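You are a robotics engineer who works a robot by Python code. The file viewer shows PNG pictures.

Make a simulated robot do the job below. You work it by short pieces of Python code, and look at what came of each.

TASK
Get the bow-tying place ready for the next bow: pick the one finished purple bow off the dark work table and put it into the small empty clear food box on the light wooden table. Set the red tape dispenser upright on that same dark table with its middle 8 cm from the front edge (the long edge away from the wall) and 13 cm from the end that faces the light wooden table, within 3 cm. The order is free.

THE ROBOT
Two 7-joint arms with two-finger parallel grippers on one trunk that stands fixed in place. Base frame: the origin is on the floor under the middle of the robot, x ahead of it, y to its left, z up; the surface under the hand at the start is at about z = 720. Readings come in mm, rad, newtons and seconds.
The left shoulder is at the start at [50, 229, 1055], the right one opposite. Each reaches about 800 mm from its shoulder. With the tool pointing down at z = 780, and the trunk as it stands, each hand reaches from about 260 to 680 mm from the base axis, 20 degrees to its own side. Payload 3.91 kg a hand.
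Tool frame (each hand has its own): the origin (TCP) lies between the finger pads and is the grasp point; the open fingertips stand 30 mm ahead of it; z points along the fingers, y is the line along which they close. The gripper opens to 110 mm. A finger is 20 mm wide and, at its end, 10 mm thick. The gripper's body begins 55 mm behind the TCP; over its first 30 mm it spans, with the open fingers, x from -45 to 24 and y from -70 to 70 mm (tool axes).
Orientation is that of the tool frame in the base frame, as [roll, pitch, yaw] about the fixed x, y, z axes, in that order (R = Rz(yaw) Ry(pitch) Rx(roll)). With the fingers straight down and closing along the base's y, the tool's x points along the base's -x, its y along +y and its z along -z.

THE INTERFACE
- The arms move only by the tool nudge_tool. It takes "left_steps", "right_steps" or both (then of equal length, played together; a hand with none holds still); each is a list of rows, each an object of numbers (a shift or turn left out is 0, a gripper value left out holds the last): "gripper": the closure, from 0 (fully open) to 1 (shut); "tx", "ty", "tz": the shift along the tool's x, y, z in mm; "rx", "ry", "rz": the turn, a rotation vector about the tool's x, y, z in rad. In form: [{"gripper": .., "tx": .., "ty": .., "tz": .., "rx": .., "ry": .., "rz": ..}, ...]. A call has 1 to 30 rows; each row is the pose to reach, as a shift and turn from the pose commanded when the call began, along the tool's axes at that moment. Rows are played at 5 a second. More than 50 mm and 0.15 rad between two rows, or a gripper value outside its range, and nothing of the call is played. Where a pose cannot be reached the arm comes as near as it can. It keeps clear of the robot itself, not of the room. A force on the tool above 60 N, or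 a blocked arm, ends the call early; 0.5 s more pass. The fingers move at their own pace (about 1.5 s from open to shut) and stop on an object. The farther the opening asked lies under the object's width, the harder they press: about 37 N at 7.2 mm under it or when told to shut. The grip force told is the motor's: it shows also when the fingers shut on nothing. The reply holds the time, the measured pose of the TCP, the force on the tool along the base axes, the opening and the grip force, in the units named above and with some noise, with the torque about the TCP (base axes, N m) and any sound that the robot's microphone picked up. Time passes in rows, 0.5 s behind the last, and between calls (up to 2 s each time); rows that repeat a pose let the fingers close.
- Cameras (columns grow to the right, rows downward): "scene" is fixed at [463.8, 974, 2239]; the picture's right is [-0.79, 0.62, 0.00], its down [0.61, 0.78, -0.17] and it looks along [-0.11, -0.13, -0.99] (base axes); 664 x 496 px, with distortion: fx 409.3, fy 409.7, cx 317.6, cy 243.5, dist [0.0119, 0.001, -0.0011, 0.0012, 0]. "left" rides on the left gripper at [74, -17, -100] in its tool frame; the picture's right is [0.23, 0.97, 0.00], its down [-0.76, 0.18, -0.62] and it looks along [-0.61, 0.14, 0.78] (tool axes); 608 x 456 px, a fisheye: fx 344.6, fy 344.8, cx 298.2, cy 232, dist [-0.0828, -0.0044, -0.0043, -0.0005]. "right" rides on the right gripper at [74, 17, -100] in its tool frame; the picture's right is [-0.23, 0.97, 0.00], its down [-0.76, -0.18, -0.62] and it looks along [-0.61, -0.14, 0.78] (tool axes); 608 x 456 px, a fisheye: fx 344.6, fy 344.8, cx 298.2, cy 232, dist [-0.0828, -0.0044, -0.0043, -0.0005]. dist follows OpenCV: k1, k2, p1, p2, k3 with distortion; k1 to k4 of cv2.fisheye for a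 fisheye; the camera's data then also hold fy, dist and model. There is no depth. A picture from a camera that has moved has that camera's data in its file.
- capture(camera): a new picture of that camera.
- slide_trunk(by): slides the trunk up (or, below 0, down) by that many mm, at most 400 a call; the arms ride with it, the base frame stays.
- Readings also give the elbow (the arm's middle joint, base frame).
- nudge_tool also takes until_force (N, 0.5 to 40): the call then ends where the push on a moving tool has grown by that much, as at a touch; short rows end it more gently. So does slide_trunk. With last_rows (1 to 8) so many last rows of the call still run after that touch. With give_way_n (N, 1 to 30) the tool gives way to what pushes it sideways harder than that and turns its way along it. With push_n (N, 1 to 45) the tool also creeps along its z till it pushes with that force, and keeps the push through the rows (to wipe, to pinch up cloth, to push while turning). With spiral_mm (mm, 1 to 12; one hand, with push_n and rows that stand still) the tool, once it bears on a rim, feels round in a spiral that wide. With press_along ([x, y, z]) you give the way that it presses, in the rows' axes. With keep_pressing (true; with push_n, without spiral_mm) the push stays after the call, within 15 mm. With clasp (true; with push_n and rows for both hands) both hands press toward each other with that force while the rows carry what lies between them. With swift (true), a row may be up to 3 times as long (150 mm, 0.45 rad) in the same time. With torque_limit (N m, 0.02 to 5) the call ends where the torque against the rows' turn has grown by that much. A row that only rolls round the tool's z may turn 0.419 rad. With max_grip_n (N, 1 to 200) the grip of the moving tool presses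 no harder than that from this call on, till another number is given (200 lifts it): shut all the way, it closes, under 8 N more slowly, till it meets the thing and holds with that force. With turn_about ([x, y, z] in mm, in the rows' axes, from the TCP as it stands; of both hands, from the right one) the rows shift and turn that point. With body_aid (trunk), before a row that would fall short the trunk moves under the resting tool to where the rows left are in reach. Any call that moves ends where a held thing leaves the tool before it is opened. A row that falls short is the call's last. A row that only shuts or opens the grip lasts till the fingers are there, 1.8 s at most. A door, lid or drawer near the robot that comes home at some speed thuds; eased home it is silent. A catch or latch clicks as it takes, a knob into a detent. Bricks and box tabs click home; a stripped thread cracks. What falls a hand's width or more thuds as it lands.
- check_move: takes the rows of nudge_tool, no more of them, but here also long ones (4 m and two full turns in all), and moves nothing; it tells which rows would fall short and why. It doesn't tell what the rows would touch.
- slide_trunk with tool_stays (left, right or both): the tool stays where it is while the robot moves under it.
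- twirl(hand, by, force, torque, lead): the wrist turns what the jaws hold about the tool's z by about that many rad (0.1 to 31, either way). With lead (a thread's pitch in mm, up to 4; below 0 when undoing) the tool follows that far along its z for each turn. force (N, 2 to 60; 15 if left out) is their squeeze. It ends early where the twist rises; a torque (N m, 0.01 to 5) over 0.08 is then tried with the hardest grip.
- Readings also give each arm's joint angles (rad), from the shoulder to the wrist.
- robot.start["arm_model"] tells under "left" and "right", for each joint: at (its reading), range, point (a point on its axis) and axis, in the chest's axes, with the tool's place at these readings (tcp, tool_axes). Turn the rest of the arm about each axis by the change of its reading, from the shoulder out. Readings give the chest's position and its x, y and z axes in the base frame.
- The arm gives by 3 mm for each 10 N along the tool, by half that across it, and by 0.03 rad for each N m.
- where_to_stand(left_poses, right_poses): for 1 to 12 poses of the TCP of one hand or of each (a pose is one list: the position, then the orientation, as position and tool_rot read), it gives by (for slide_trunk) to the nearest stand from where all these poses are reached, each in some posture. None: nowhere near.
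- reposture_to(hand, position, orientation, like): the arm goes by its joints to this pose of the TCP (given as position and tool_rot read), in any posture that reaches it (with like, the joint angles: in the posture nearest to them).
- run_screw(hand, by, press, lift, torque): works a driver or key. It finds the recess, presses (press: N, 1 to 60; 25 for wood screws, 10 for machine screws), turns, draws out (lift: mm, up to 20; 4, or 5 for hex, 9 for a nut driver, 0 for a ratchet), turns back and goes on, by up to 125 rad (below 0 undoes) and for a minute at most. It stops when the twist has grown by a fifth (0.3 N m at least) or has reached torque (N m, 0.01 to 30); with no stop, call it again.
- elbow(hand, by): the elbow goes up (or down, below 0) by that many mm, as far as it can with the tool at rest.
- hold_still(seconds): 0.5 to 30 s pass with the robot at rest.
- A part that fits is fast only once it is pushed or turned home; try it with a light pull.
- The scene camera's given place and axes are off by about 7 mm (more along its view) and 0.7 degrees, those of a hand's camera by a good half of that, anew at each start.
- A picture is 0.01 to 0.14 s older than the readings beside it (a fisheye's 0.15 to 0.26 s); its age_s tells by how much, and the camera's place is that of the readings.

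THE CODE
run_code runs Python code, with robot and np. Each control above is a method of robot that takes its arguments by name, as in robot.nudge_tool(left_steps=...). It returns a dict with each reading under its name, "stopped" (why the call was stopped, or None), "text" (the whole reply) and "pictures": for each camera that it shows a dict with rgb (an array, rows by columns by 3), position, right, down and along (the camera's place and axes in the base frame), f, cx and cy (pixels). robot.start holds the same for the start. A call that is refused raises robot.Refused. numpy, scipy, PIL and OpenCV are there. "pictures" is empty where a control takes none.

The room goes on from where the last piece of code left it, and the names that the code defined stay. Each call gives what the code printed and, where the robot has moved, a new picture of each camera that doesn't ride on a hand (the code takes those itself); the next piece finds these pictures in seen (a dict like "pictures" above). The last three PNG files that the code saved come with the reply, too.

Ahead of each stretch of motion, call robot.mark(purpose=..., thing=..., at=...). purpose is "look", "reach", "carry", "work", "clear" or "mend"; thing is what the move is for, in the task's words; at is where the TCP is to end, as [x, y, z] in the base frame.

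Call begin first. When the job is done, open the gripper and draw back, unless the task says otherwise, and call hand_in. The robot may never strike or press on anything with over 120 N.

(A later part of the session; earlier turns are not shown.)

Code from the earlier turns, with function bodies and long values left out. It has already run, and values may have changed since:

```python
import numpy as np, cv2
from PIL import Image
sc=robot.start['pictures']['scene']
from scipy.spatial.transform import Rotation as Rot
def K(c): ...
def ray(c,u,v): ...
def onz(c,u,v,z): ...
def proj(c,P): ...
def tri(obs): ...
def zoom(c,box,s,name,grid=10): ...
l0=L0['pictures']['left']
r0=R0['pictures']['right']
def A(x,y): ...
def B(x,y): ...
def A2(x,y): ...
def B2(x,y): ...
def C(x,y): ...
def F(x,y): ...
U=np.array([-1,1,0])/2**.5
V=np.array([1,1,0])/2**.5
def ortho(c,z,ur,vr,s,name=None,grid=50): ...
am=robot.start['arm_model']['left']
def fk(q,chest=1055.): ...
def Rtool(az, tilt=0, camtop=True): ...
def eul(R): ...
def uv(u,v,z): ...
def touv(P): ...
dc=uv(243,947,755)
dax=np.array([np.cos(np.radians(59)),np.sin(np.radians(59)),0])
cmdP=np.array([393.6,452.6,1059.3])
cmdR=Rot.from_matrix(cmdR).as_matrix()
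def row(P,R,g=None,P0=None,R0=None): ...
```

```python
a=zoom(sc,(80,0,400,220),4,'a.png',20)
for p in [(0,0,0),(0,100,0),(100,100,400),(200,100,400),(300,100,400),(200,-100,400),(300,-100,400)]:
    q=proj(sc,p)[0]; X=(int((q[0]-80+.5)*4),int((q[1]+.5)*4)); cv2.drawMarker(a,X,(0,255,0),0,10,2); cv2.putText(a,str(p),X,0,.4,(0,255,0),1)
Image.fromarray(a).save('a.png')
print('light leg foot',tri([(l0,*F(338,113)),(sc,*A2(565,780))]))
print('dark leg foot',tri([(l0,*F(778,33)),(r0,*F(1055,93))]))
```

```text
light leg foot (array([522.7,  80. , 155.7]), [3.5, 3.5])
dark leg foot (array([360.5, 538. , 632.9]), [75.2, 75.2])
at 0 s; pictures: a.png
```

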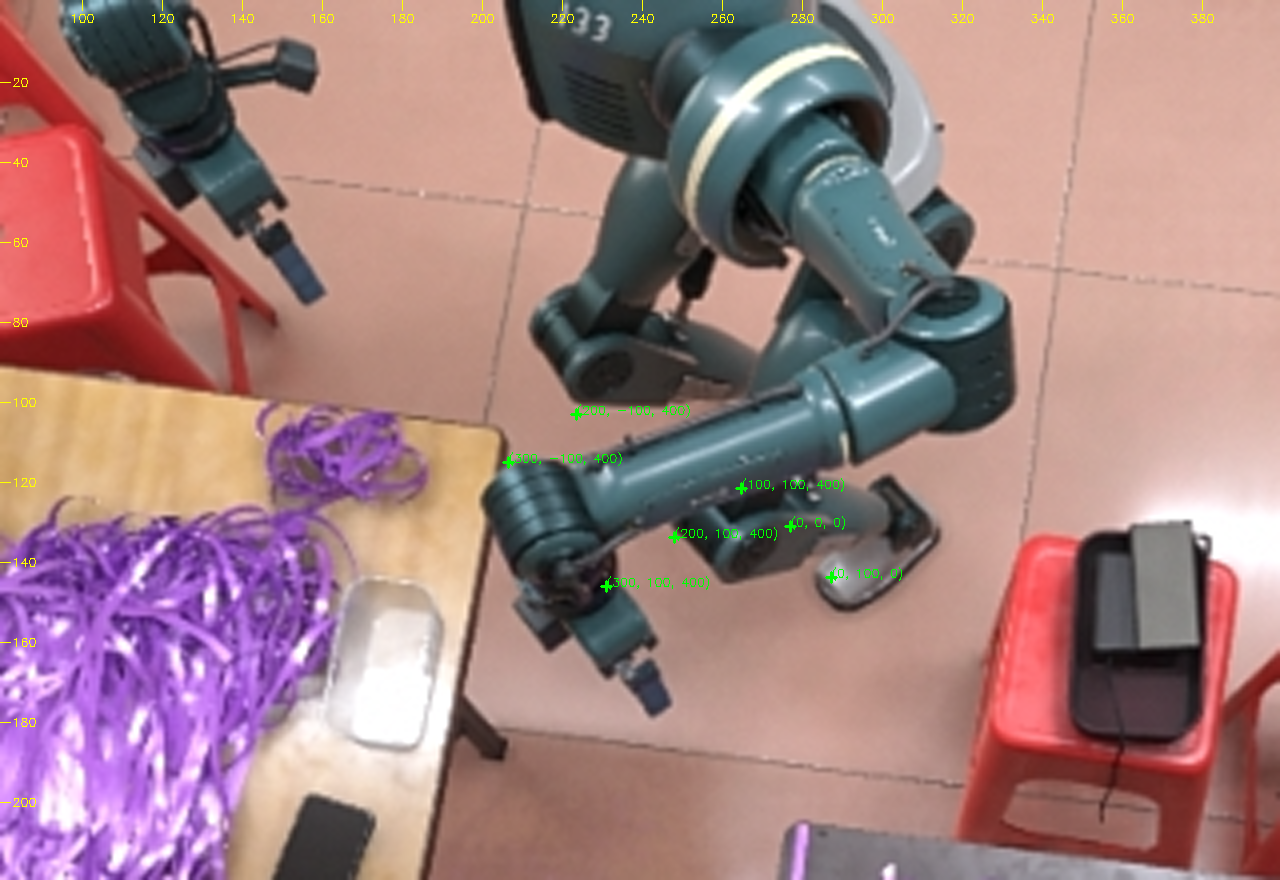

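```python
from scipy.spatial.transform import Slerp
from scipy.interpolate import CubicSpline, PchipInterpolator
cmdG=0.
def show(r):
    print({k:r[k] for k in ('stopped','t','left_position','left_tool_rot','left_wrist_force','left_torque','left_grip_width','left_grip_force','left_joint angles','left_elbow','chest position') if k in r})
    for l in r['text'].split('\n'):
        if not l.startswith(('left_','right_','chest','t:','trunk travel')): print('  >',l)
def meas(r): return np.array(r['left_position'],float),Rot.from_euler('xyz',r['left_tool_rot']).as_matrix()
def plan(wps,vmax=40,wmax=0.12,nmin=3,smooth=True):
    # wps: list of (P,R,g); smooth path from the commanded pose, eased at both ends
    Ps=np.array([cmdP]+[w[0] for w in wps],float); Rs=[cmdR]+[w[1] for w in wps]; Gs=[cmdG]+[w[2] for w in wps]
    d=[max(np.linalg.norm(Ps[i+1]-Ps[i])/vmax,Rot.from_matrix(Rs[i].T@Rs[i+1]).magnitude()/wmax,1e-3) for i in range(len(wps))]
    s=np.r_[0,np.cumsum(d)]; S=s[-1]
    f=PchipInterpolator(s,Ps) if (smooth and len(wps)>1) else (lambda x:np.array([np.interp(x,s,Ps[:,k]) for k in range(3)]))
    sl=Slerp(s,Rot.from_matrix(np.array(Rs)))
    n=max(nmin,int(np.ceil(S+2)))
    w=np.minimum(np.minimum((np.arange(n)+.7)/2.5,(n-np.arange(n)-.4)/2.8),1); ts=np.minimum(np.cumsum(w)/w.sum()*S,S)
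    return [(np.array(f(t)),sl([t]).as_matrix()[0],float(np.interp(t,s,Gs))) for t in ts]
def rows_of(pl): return [row(*p) for p in pl]
def go(pl,check=True,**kw):
    global cmdP,cmdR,cmdG,last
    rows=rows_of(pl)
    if check:
        c=robot.check_move(left_steps=rows)
        if 'every row is in reach' not in c['text']:
            print('CHECK',c['text']); return None
    r=robot.nudge_tool(left_steps=rows,**kw); last=r
    if r['stopped']: cmdP,cmdR=meas(r)
    else: cmdP,cmdR=pl[-1][0].copy(),pl[-1][1].copy()
    cmdG=pl[-1][2]
    show(r); print('err',meas(r)[0]-cmdP, Rot.from_matrix(meas(r)[1]@cmdR.T).as_rotvec()*1000)
    return r
def cap(n='left'): return robot.capture(camera=n)['pictures'][n]
def gw(w): return 1-w/110
robot.mark(purpose='reach',thing='finished purple bow',at=[307,672,757])
r=robot.slide_trunk(by=-170); show(r)
cmdP=cmdP+[0,0,-170]
print('err',meas(r)[0]-cmdP)
l1=cap(); r1=cap('right')
pl=plan([(np.array([307,672,835.]),Rtool(188,0),gw(70))])
r=go(pl)
l2=cap()
Image.fromarray(l1['rgb']).resize((1216,912),Image.LANCZOS).save('a.png')
Image.fromarray(l2['rgb']).resize((1216,912),Image.LANCZOS).save('b.png')
Image.fromarray(r1['rgb']).resize((1216,912),Image.LANCZOS).save('c.png')
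```

```text
{'stopped': None, 't': 2.7, 'left_position': [394.3, 452.9, 889.4], 'left_tool_rot': [3.141, 0.0, -3.141], 'left_wrist_force': [0.0, -0.2, -0.8], 'left_torque': [0.0, 0.01, -0.01], 'left_grip_width': 109.8, 'left_grip_force': 0.1, 'left_joint angles': [-0.216, 2.058, 0.407, 1.602, 2.054, -1.702, 0.216], 'left_elbow': [100.8, 498.4, 1033.2], 'chest position': [0.2, 0.4, 887.3]}
err [0.7 0.3 0.1]
{'stopped': None, 't': 5.3, 'left_position': [306.4, 671.3, 832.8], 'left_tool_rot': [3.141, 0.0, -3.007], 'left_wrist_force': [0.5, -0.1, 0.7], 'left_torque': [0.02, 0.0, -0.02], 'left_grip_width': 69.8, 'left_grip_force': 0.0, 'left_joint angles': [0.276, 1.815, -0.157, 1.173, 1.744, -1.777, -0.297], 'left_elbow': [48.7, 532.9, 962.6], 'chest position': [1.0, -0.2, 885.5]}
  > left joints allow a turn about the tool's z of: [2.618, -3.316]
err [-0.6 -0.7 -2.2] [ 0.6  0.1 -5. ]
at 5 s; pictures: scene, a.png, b.png, c.png
```

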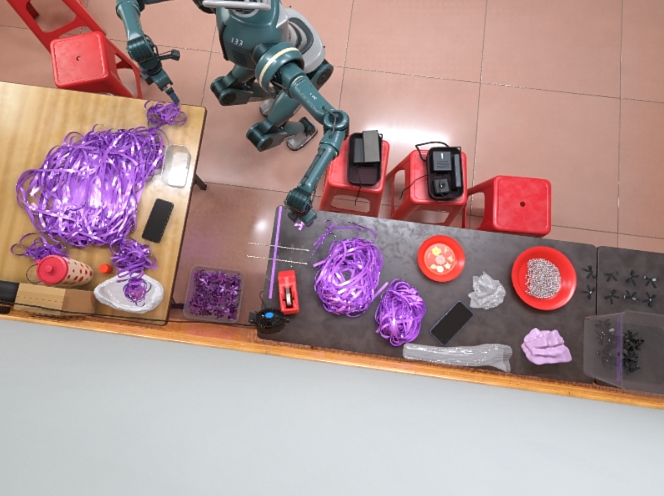

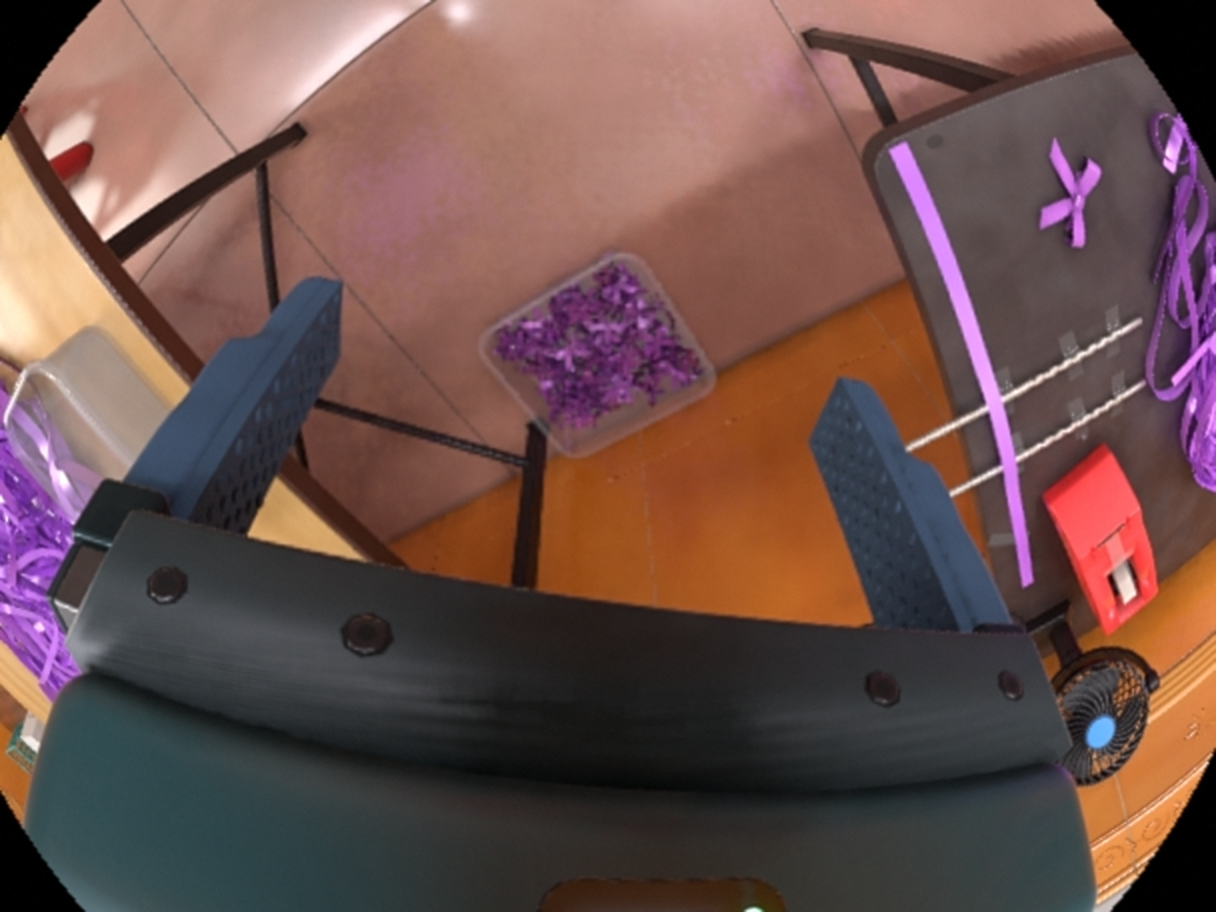

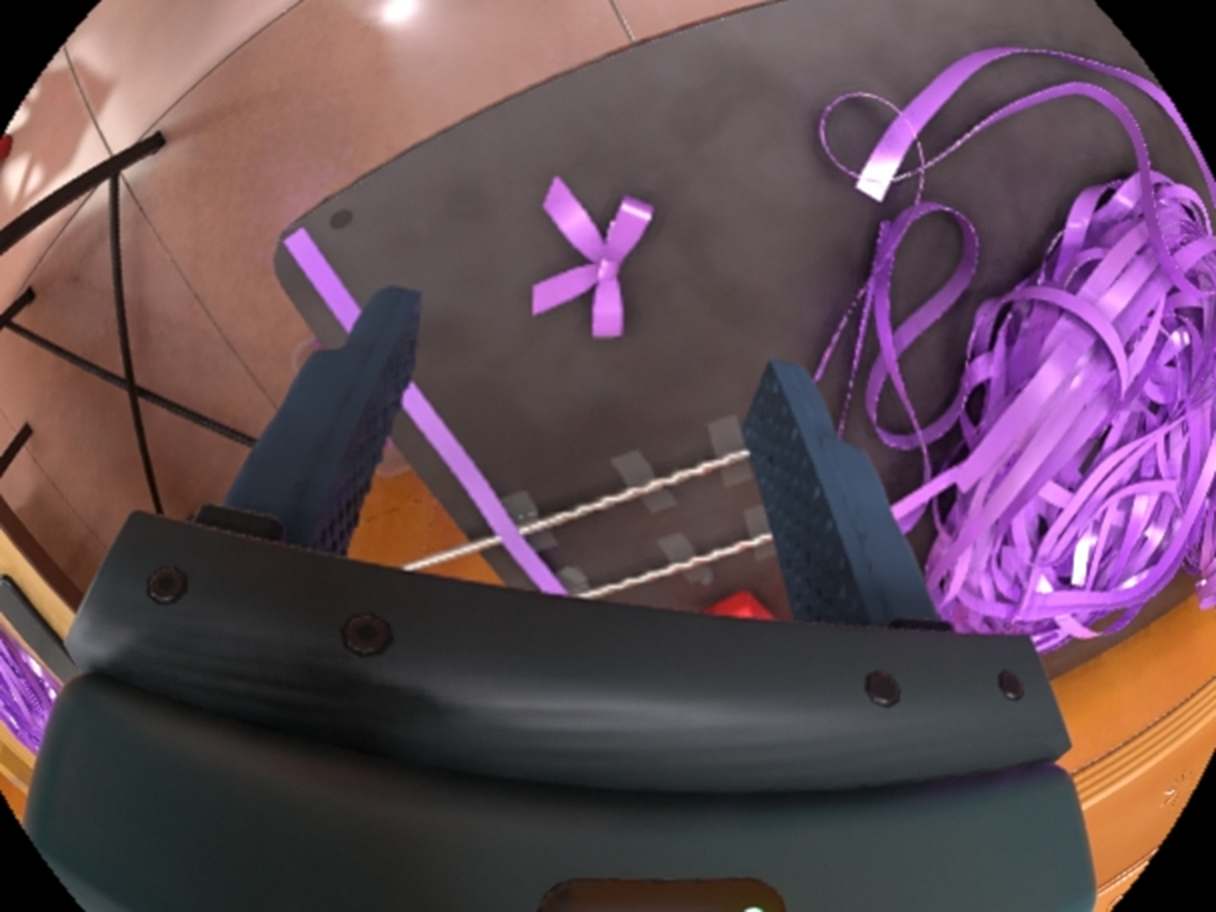

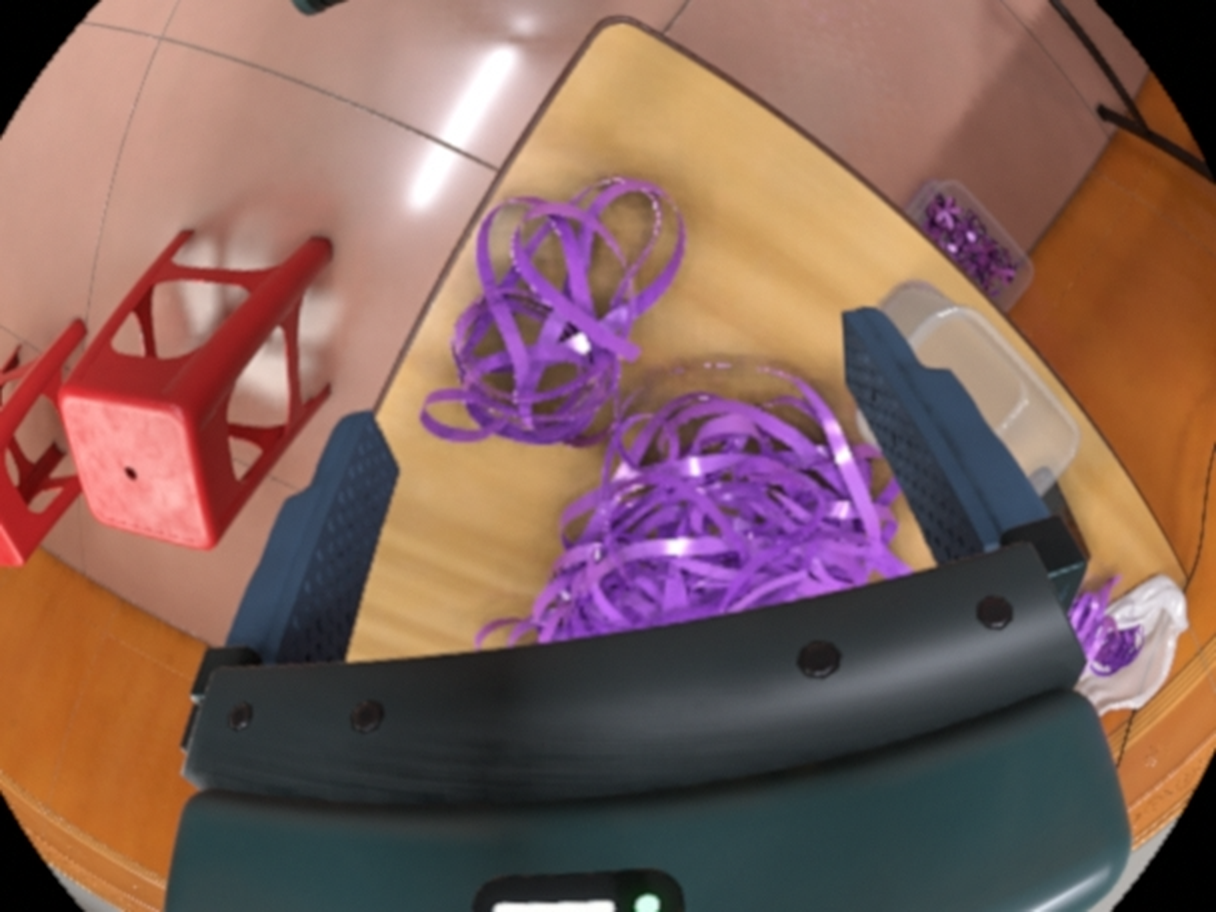

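```python
l2=cap()
zoom(l2,(250,75,345,180),10,'a.png'); zoom(l1,(505,60,565,135),14,'b.png')
from scipy.optimize import least_squares
obs={'spot':[(l0,*B(156,136)),(l1,*F(935,142)),(l2,*F(341,218))],
'rib1':[(l0,*B(91,150)),(l1,*F(889,149)),(l2,*F(284,240))],
'rib2':[(l0,*B(114,138)),(l1,*F(906,142)),(l2,*F(303,228))],
'tail1':[(l0,*B(348,121)),(l1,*F(1056,138)),(l2,*F(556,176))],
'tail2':[(l0,*B(333,250)),(l1,*F(1039,230)),(l2,*F(532,316))],
'knot':[(l0,*B(394,207)),(l1,*F(1077,201)),(l2,*F(606,270))],
'x1':[(l0,*B(292,512)),(l1,*F(994,402)),(l2,*F(510,534))]}
for k,o in obs.items(): print(k,tri(o),touv(tri(o)[0]))
ortho(l2,724,(130,420),(610,860),4,'c.png');
```

```text
spot (array([324.7, 584.6, 720.7]), [1.9, 1.1, 1.5]) [183.8 643.  720.7]
rib1 (array([337.8, 564.6, 721.2]), [1.6, 1.3, 1.7]) [160.4 638.1 721.2]
rib2 (array([331.2, 571. , 721.2]), [1.9, 1.2, 2.0]) [169.6 638.  721.2]
tail1 (array([289. , 649.7, 721.3]), [2.3, 1.3, 2.1]) [255.  663.8 721.3]
tail2 (array([339.1, 658.9, 722.5]), [1.9, 0.7, 2.0]) [226.1 705.6 722.5]
knot (array([313. , 675.6, 724.4]), [2.1, 0.9, 2.6]) [256.4 699.  724.4]
x1 (array([438.9, 680.9, 724.2]), [2.3, 2.0, 2.1]) [171.1 791.8 724.2]
at 5 s; pictures: a.png, b.png, c.png
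```

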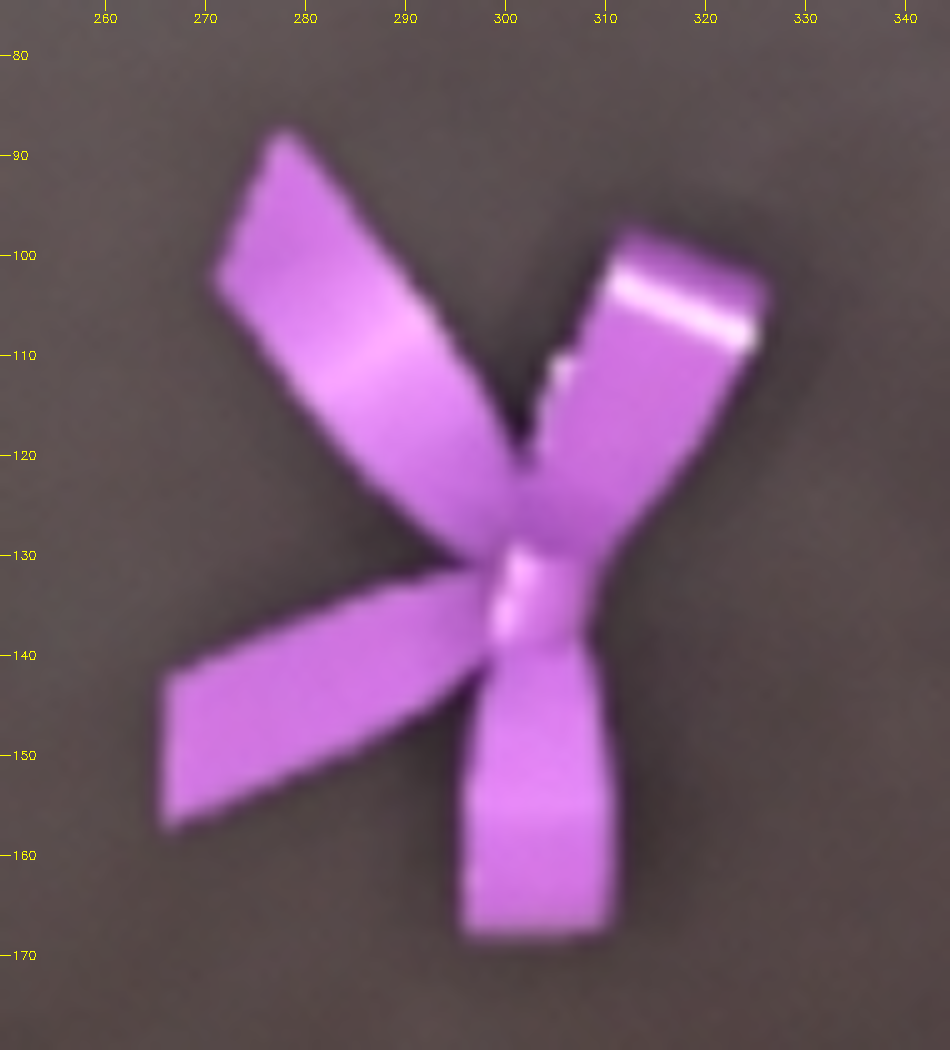

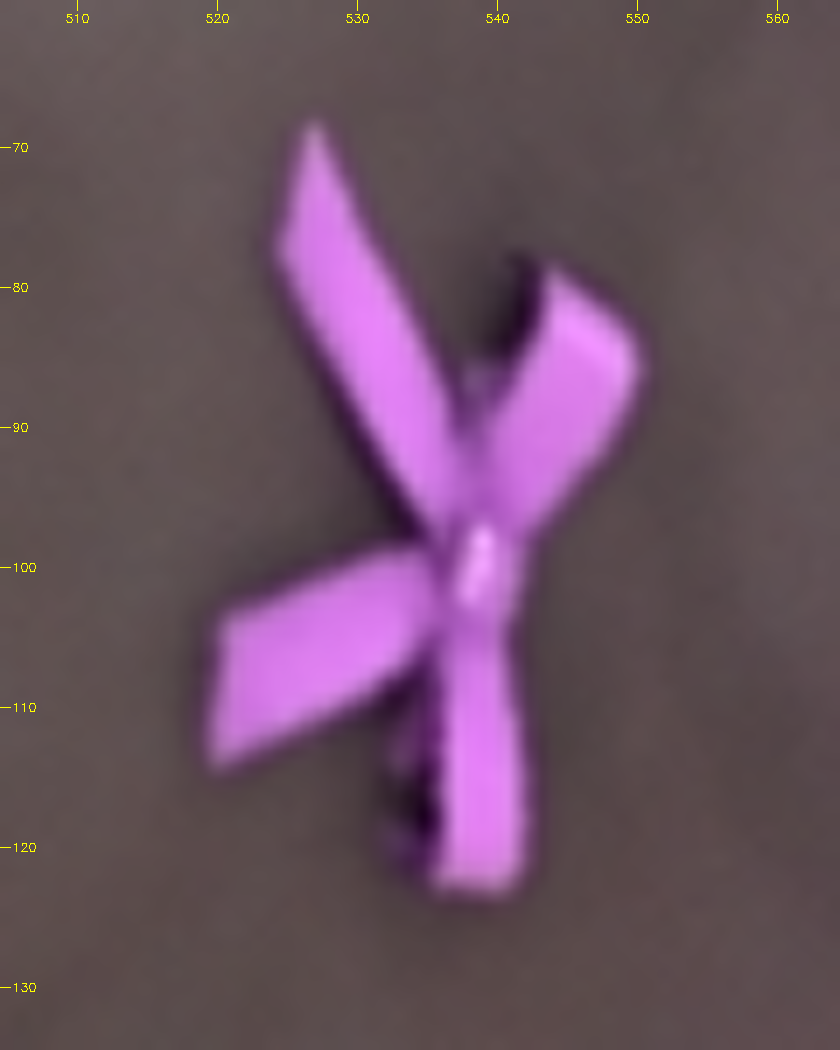

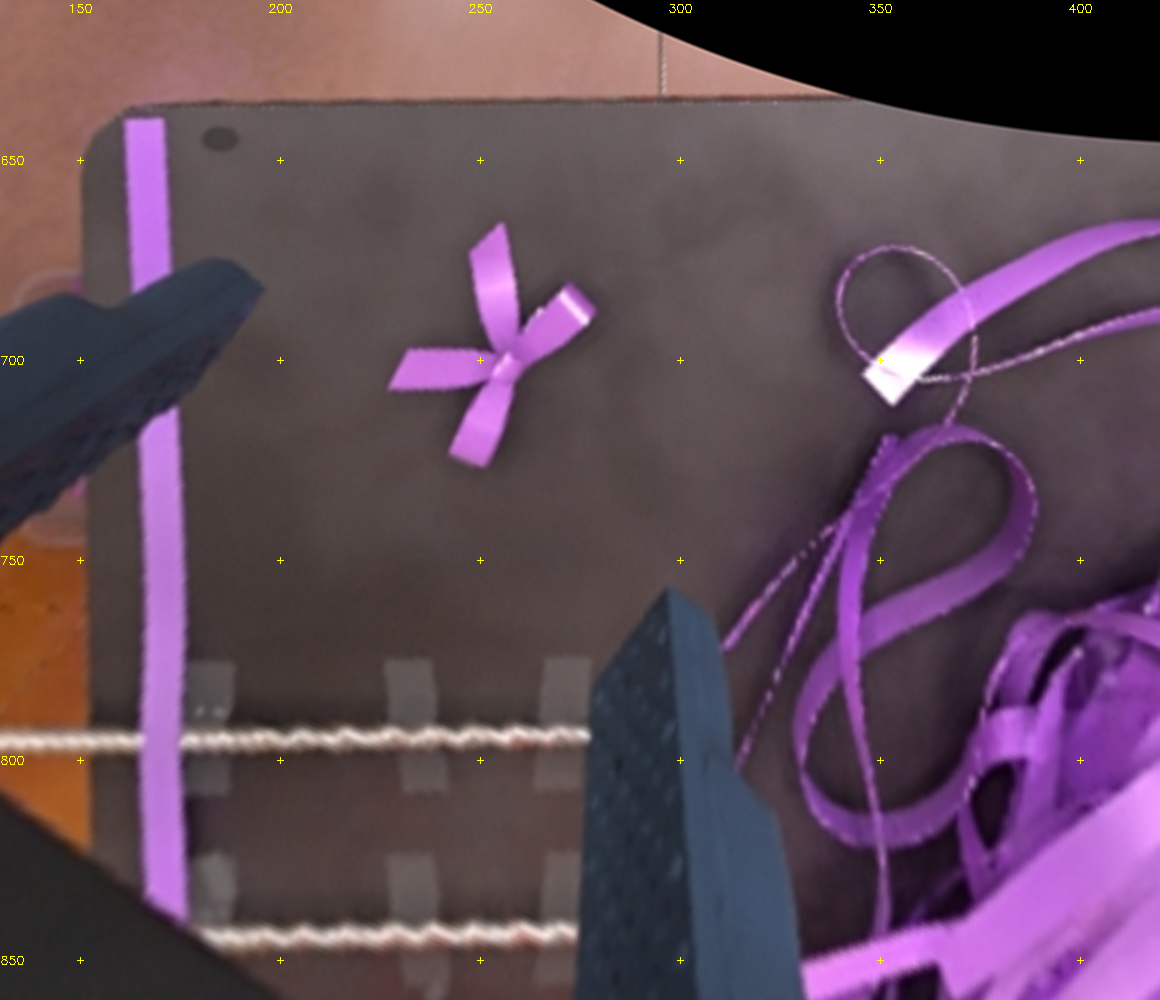

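```python
P2,R2=meas(last)
def tool_of(c):
    # nominal tool pose from the camera's data
    Rc=np.stack([c['right'],c['down'],c['along']],1)
    return Rc
Rct=R2.T@tool_of(l2); print(Rct.round(3).tolist(), R2.T@(l2['position']-P2))
def tcam(): 
    d=dict(l2); d['position']=np.array([74,-17,-100.]); d['right'],d['down'],d['along']=Rct[:,0],Rct[:,1],Rct[:,2]; return d
tc=tcam()
outs=[]
for c,w,boxes in ((l2,69.8,[(165,130,235,230),(355,165,425,265)]),(l1,109.8,[(120,125,190,225),(390,175,460,275)])):
    for b,sg in zip(boxes,(-1,1)):
        cc=dict(c); cc['rgb']=np.clip((c['rgb']/255.)**0.6*255,0,255).astype(np.uint8)
        a=zoom(cc,b,7,'t.png')
        for p in [(10,sg*w/2,30),(-10,sg*w/2,30),(10,sg*(w/2+10),30),(10,sg*w/2,0),(-10,sg*w/2,0)]:
            q=proj(tc,p)[0]; cv2.drawMarker(a,(int((q[0]-b[0]+.5)*7),int((q[1]-b[1]+.5)*7)),(255,0,0),0,10,1)
        outs.append(a)
Image.fromarray(np.vstack([np.hstack(outs[:2]),np.hstack(outs[2:])])).save('a.png')
import os; os.remove('t.png')
```

```text
[[0.228, -0.762, -0.606], [0.974, 0.179, 0.142], [0.001, -0.622, 0.783]] [  73.4  -17.2 -101.7]
at 5 s; pictures: a.png
```

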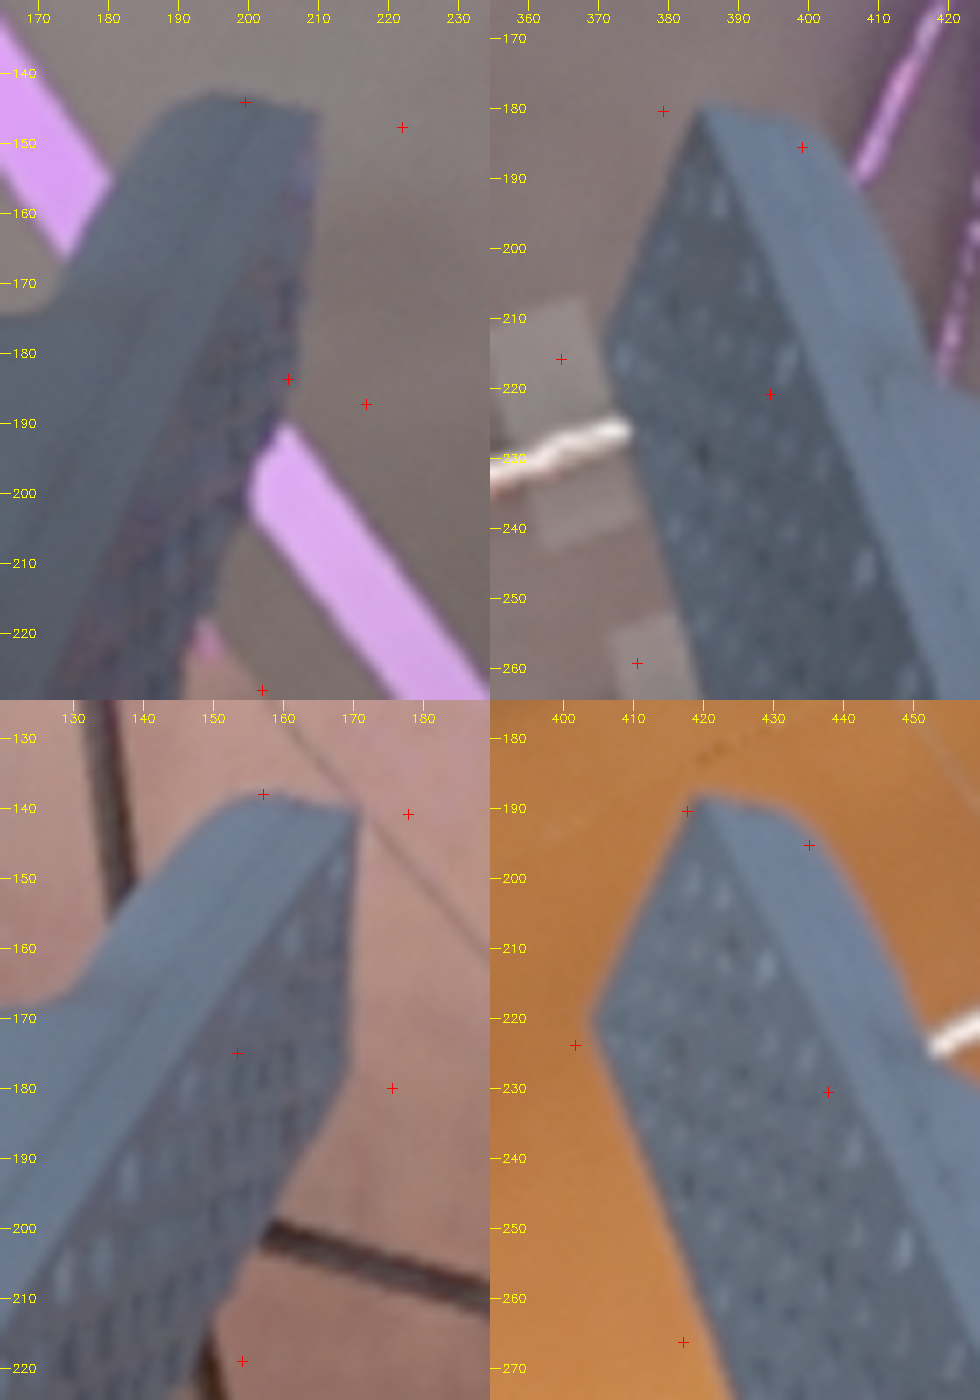

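```python
def fix(c,x):
    Rc=tool_of(c); Rt=Rc@Rct.T
    d=dict(c); d['position']=c['position']+Rt@x[:3]; Rn=Rc@Rot.from_rotvec(x[3:6]).as_matrix()
    d['right'],d['down'],d['along']=Rn[:,0],Rn[:,1],Rn[:,2]; return d
def Z2(x,y): return (250+x/10-.5,75+y/10-.5)
def Z1(x,y): return (505+x/14-.5,60+y/14-.5)
obs['tail1']=[(l0,*B(348,121)),(l1,*Z1(314,118)),(l2,*Z2(286,126))]
obs['tail2']=[(l0,*B(333,250)),(l1,*Z1(209,773)),(l2,*Z2(163,831))]
obs['tail1b']=[(l0,*B(340,148)),(l1,*Z1(276,250)),(l2,*Z2(213,280))]
obs['tail2b']=[(l0,*B(335,222)),(l1,*Z1(222,612)),(l2,*Z2(164,680))]
obs['legfoot']=[(l0,*F(338,113)),(l1,*F(302,130)),(l2,*F(160,139))]
obs['fan']=[(l0,*B(586,1106)),(l1,*F(1100,732))]
obs['ribback']=[(l0,*B(423,855)),(l1,*F(1028,585))]
obs['rod1in']=[(l0,*B(546,391)),(l1,*F(1141,320))]
fing=[(0,-1,10,210.2,145.8),(0,-1,-10,206.5,185.5),(0,1,10,384.5,179.5),(0,1,-10,370.7,213.5),(1,-1,10,171,140),(1,-1,-10,169.5,178),(1,1,10,419.7,187.7),(1,1,-10,404,220)]
keys=list(obs)
flat=['spot','rib1','rib2','ribback']
def res(p):
    x=p[:6]; out=list(x[:3]/3)+list(x[3:6]/0.006)
    for i,k in enumerate(keys):
        X=p[11+3*i:14+3*i]
        for c,u,v in obs[k]: out+=list((proj(fix(c,x),X)[0]-[u,v])/0.7)
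        if k in flat: out.append((X[2]-p[10])/0.7)
    for j,sg,xx,u,v in fing: out+=list((proj(fix(tc,x),[xx*p[9],sg*p[6+j],30+p[8]])[0]-[u,v])/1.0)
    out+=[p[8]/1.0,(p[9]-1)/.1]
    return np.array(out)
p0=np.r_[np.zeros(6),39,57,0,1,721,np.concatenate([tri(obs[k])[0] for k in keys])]
s=least_squares(res,p0,x_scale='jac'); X=s.x[:6]
print(X[:3],np.degrees(X[3:]).round(2).tolist(),s.x[6:11],np.sqrt(np.mean(s.fun**2)))
for i,k in enumerate(keys): print(k,s.x[11+3*i:14+3*i],touv(s.x[11+3*i:14+3*i]))
L_0,L_1,L_2=[fix(c,X) for c in (l0,l1,l2)]
for n,a,b in (('loopA in',(547,264),(622,240)),('loopA out',(645,355),(767,296)),('loopB in',(432,888),(462,935)),('loopB out',(517,890),(613,932)),('knot',(485,575),(540,597))):
    print(n,tri([(L_1,*Z1(*a)),(L_2,*Z2(*b))]))
```

```text
[-0.9 -0.  -0.9] [0.08, 0.34, 0.73] [ 38.9  57.1   0.1   1.  723.4] 0.460523066560879
spot [324.3 588.4 723.4] [186.8 645.4 723.4]
rib1 [337.2 568.3 723.4] [163.4 640.3 723.4]
rib2 [330.8 574.9 723.5] [172.6 640.4 723.5]
tail1 [289.2 653.4 724.2] [257.6 666.5 724.2]
tail2 [339.  662.2 726.3] [228.5 708.  726.3]
knot [313.5 678.8 728.5] [258.3 701.7 728.5]
x1 [438.9 683.5 726.7] [172.9 793.6 726.7]
tail1b [300.4 652.6 725.5] [249.1 673.9 725.5]
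tail2b [328.1 658.7 726.1] [233.8 697.8 726.1]
legfoot [542.4  41.2  15.2] [-354.4  412.7   15.2]
fan [596.3 880.5 851.4] [ 200.9 1044.3  851.4]
ribback [571.7 826.1 723.5] [179.9 988.4 723.5]
rod1in [351.8 772.4 727.8] [297.4 794.9 727.8]
loopA in (array([287.7, 675. , 730.4]), [0.2, 0.2])
loopA out (array([288.2, 684.7, 733.1]), [0.9, 0.9])
loopB in (array([337.3, 683.1, 731.9]), [0.5, 0.5])
loopB out (array([333.7, 692.5, 731.4]), [0.4, 0.4])
knot (array([313. , 679.4, 729.5]), [0.2, 0.2])
at 5 s; pictures: none, as the robot has not moved
```

```python
robot.mark(purpose='reach',thing='finished purple bow',at=[312,683,755])
pl=plan([(np.array([312,682.5,770.]),Rtool(99.4,0),gw(62))],wmax=0.14)
print(len(pl))
r=go(pl)
l3=cap(); L_3=fix(l3,X)
Image.fromarray(l3['rgb']).resize((1216,912),Image.LANCZOS).save('a.png')
zoom(l3,(200,90,400,240),6,'b.png');
```

```text
14
{'stopped': None, 't': 8.3, 'left_position': [310.8, 682.4, 770.2], 'left_tool_rot': [3.14, 0.0, 1.734], 'left_wrist_force': [-0.2, 0.5, 0.8], 'left_torque': [-0.02, 0.03, 0.02], 'left_grip_width': 62.5, 'left_grip_force': 0.0, 'left_joint angles': [0.435, 1.721, -0.386, 1.18, 1.677, -1.67, -1.852], 'left_elbow': [49.2, 536.6, 926.5], 'chest position': [1.0, -0.3, 885.1]}
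  > left joints allow a turn about the tool's z of: [1.047, -4.887]
err [-1.2 -0.1  0.2] [ 0.3 -1.6 -0.9]
at 8 s; pictures: scene, a.png, b.png
```

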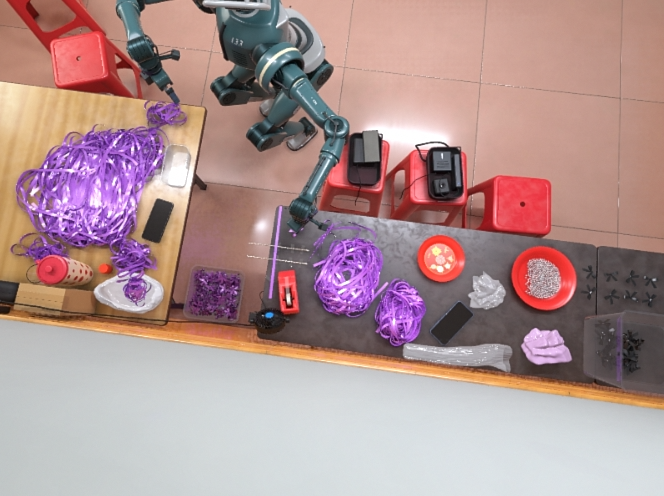

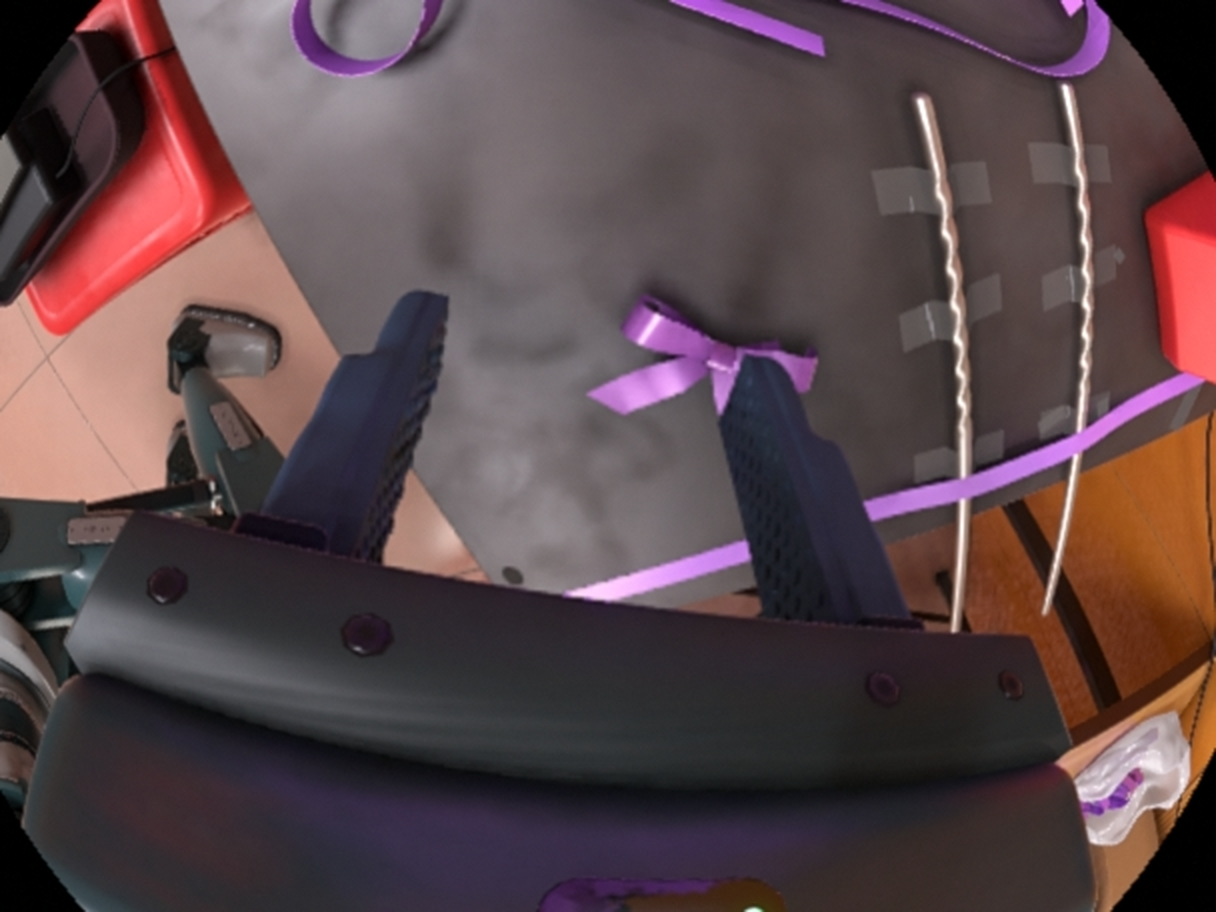

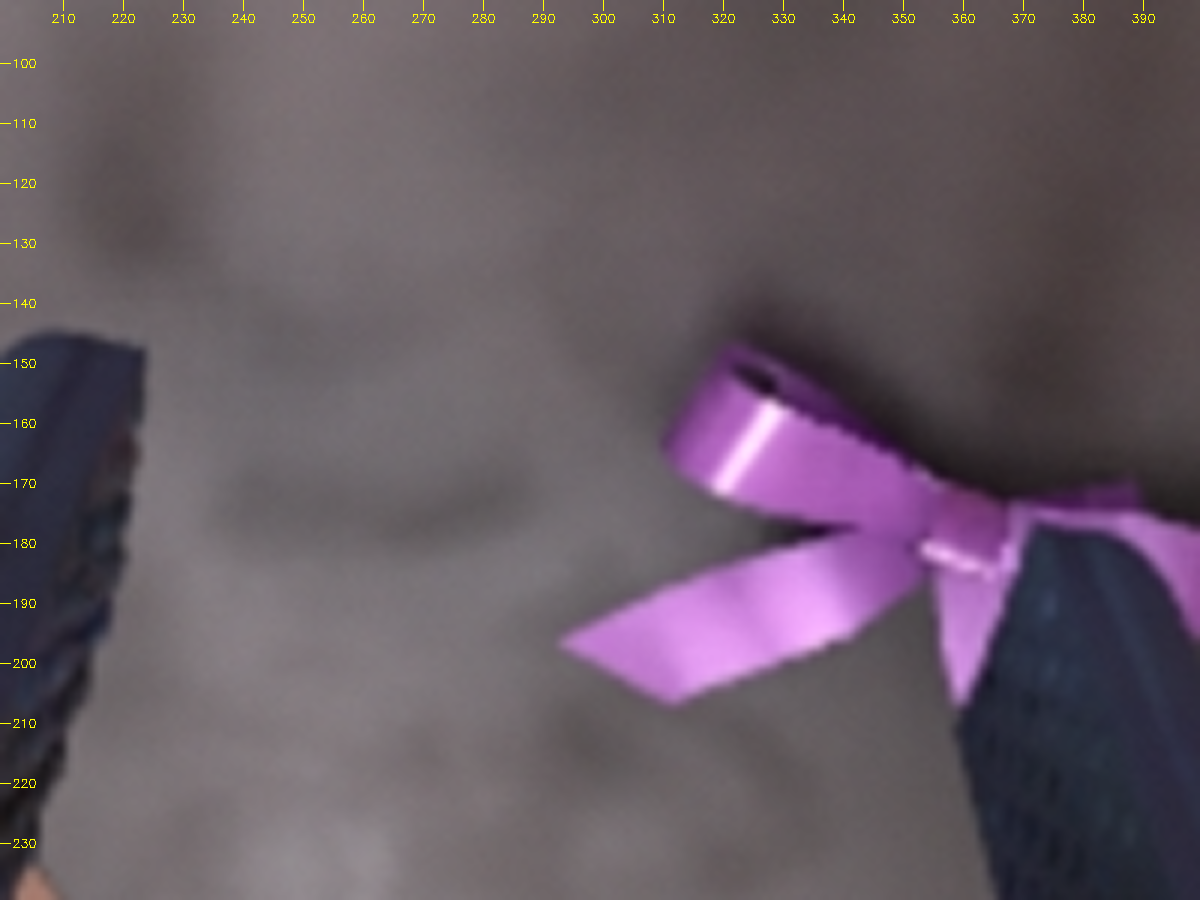

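```python
pts={k:s.x[11+3*i:14+3*i] for i,k in enumerate(keys)}
l3b=cap(); L_3=fix(l3b,X)
print({k:v for k,v in l3b.items() if k!='rgb'})
a=cv2.resize(l3b['rgb'],None,fx=2,fy=2,interpolation=cv2.INTER_CUBIC)
for k,P in pts.items():
    q=proj(L_3,P)[0]; Q=(int(q[0]*2+1),int(q[1]*2+1)); cv2.drawMarker(a,Q,(0,255,0),0,12,1); cv2.putText(a,k,Q,0,.5,(0,255,0),1)
Image.fromarray(a).save('a.png')
ortho(L_3,724,(130,420),(610,900),4,'b.png');
```

```text
{'position': array([280.6, 752.7, 870.4]), 'right': array([0.9, 0.4, 0. ]), 'down': array([ 0.3, -0.7,  0.6]), 'along': array([ 0.2, -0.6, -0.8]), 'f': 344.6, 'cx': 298.2, 'cy': 232.0, 'fy': 344.8, 'dist': array([-0.1, -0. , -0. , -0. ]), 'model': 'fisheye', 'age_s': 0.235}
at 8 s; pictures: a.png, b.png
```

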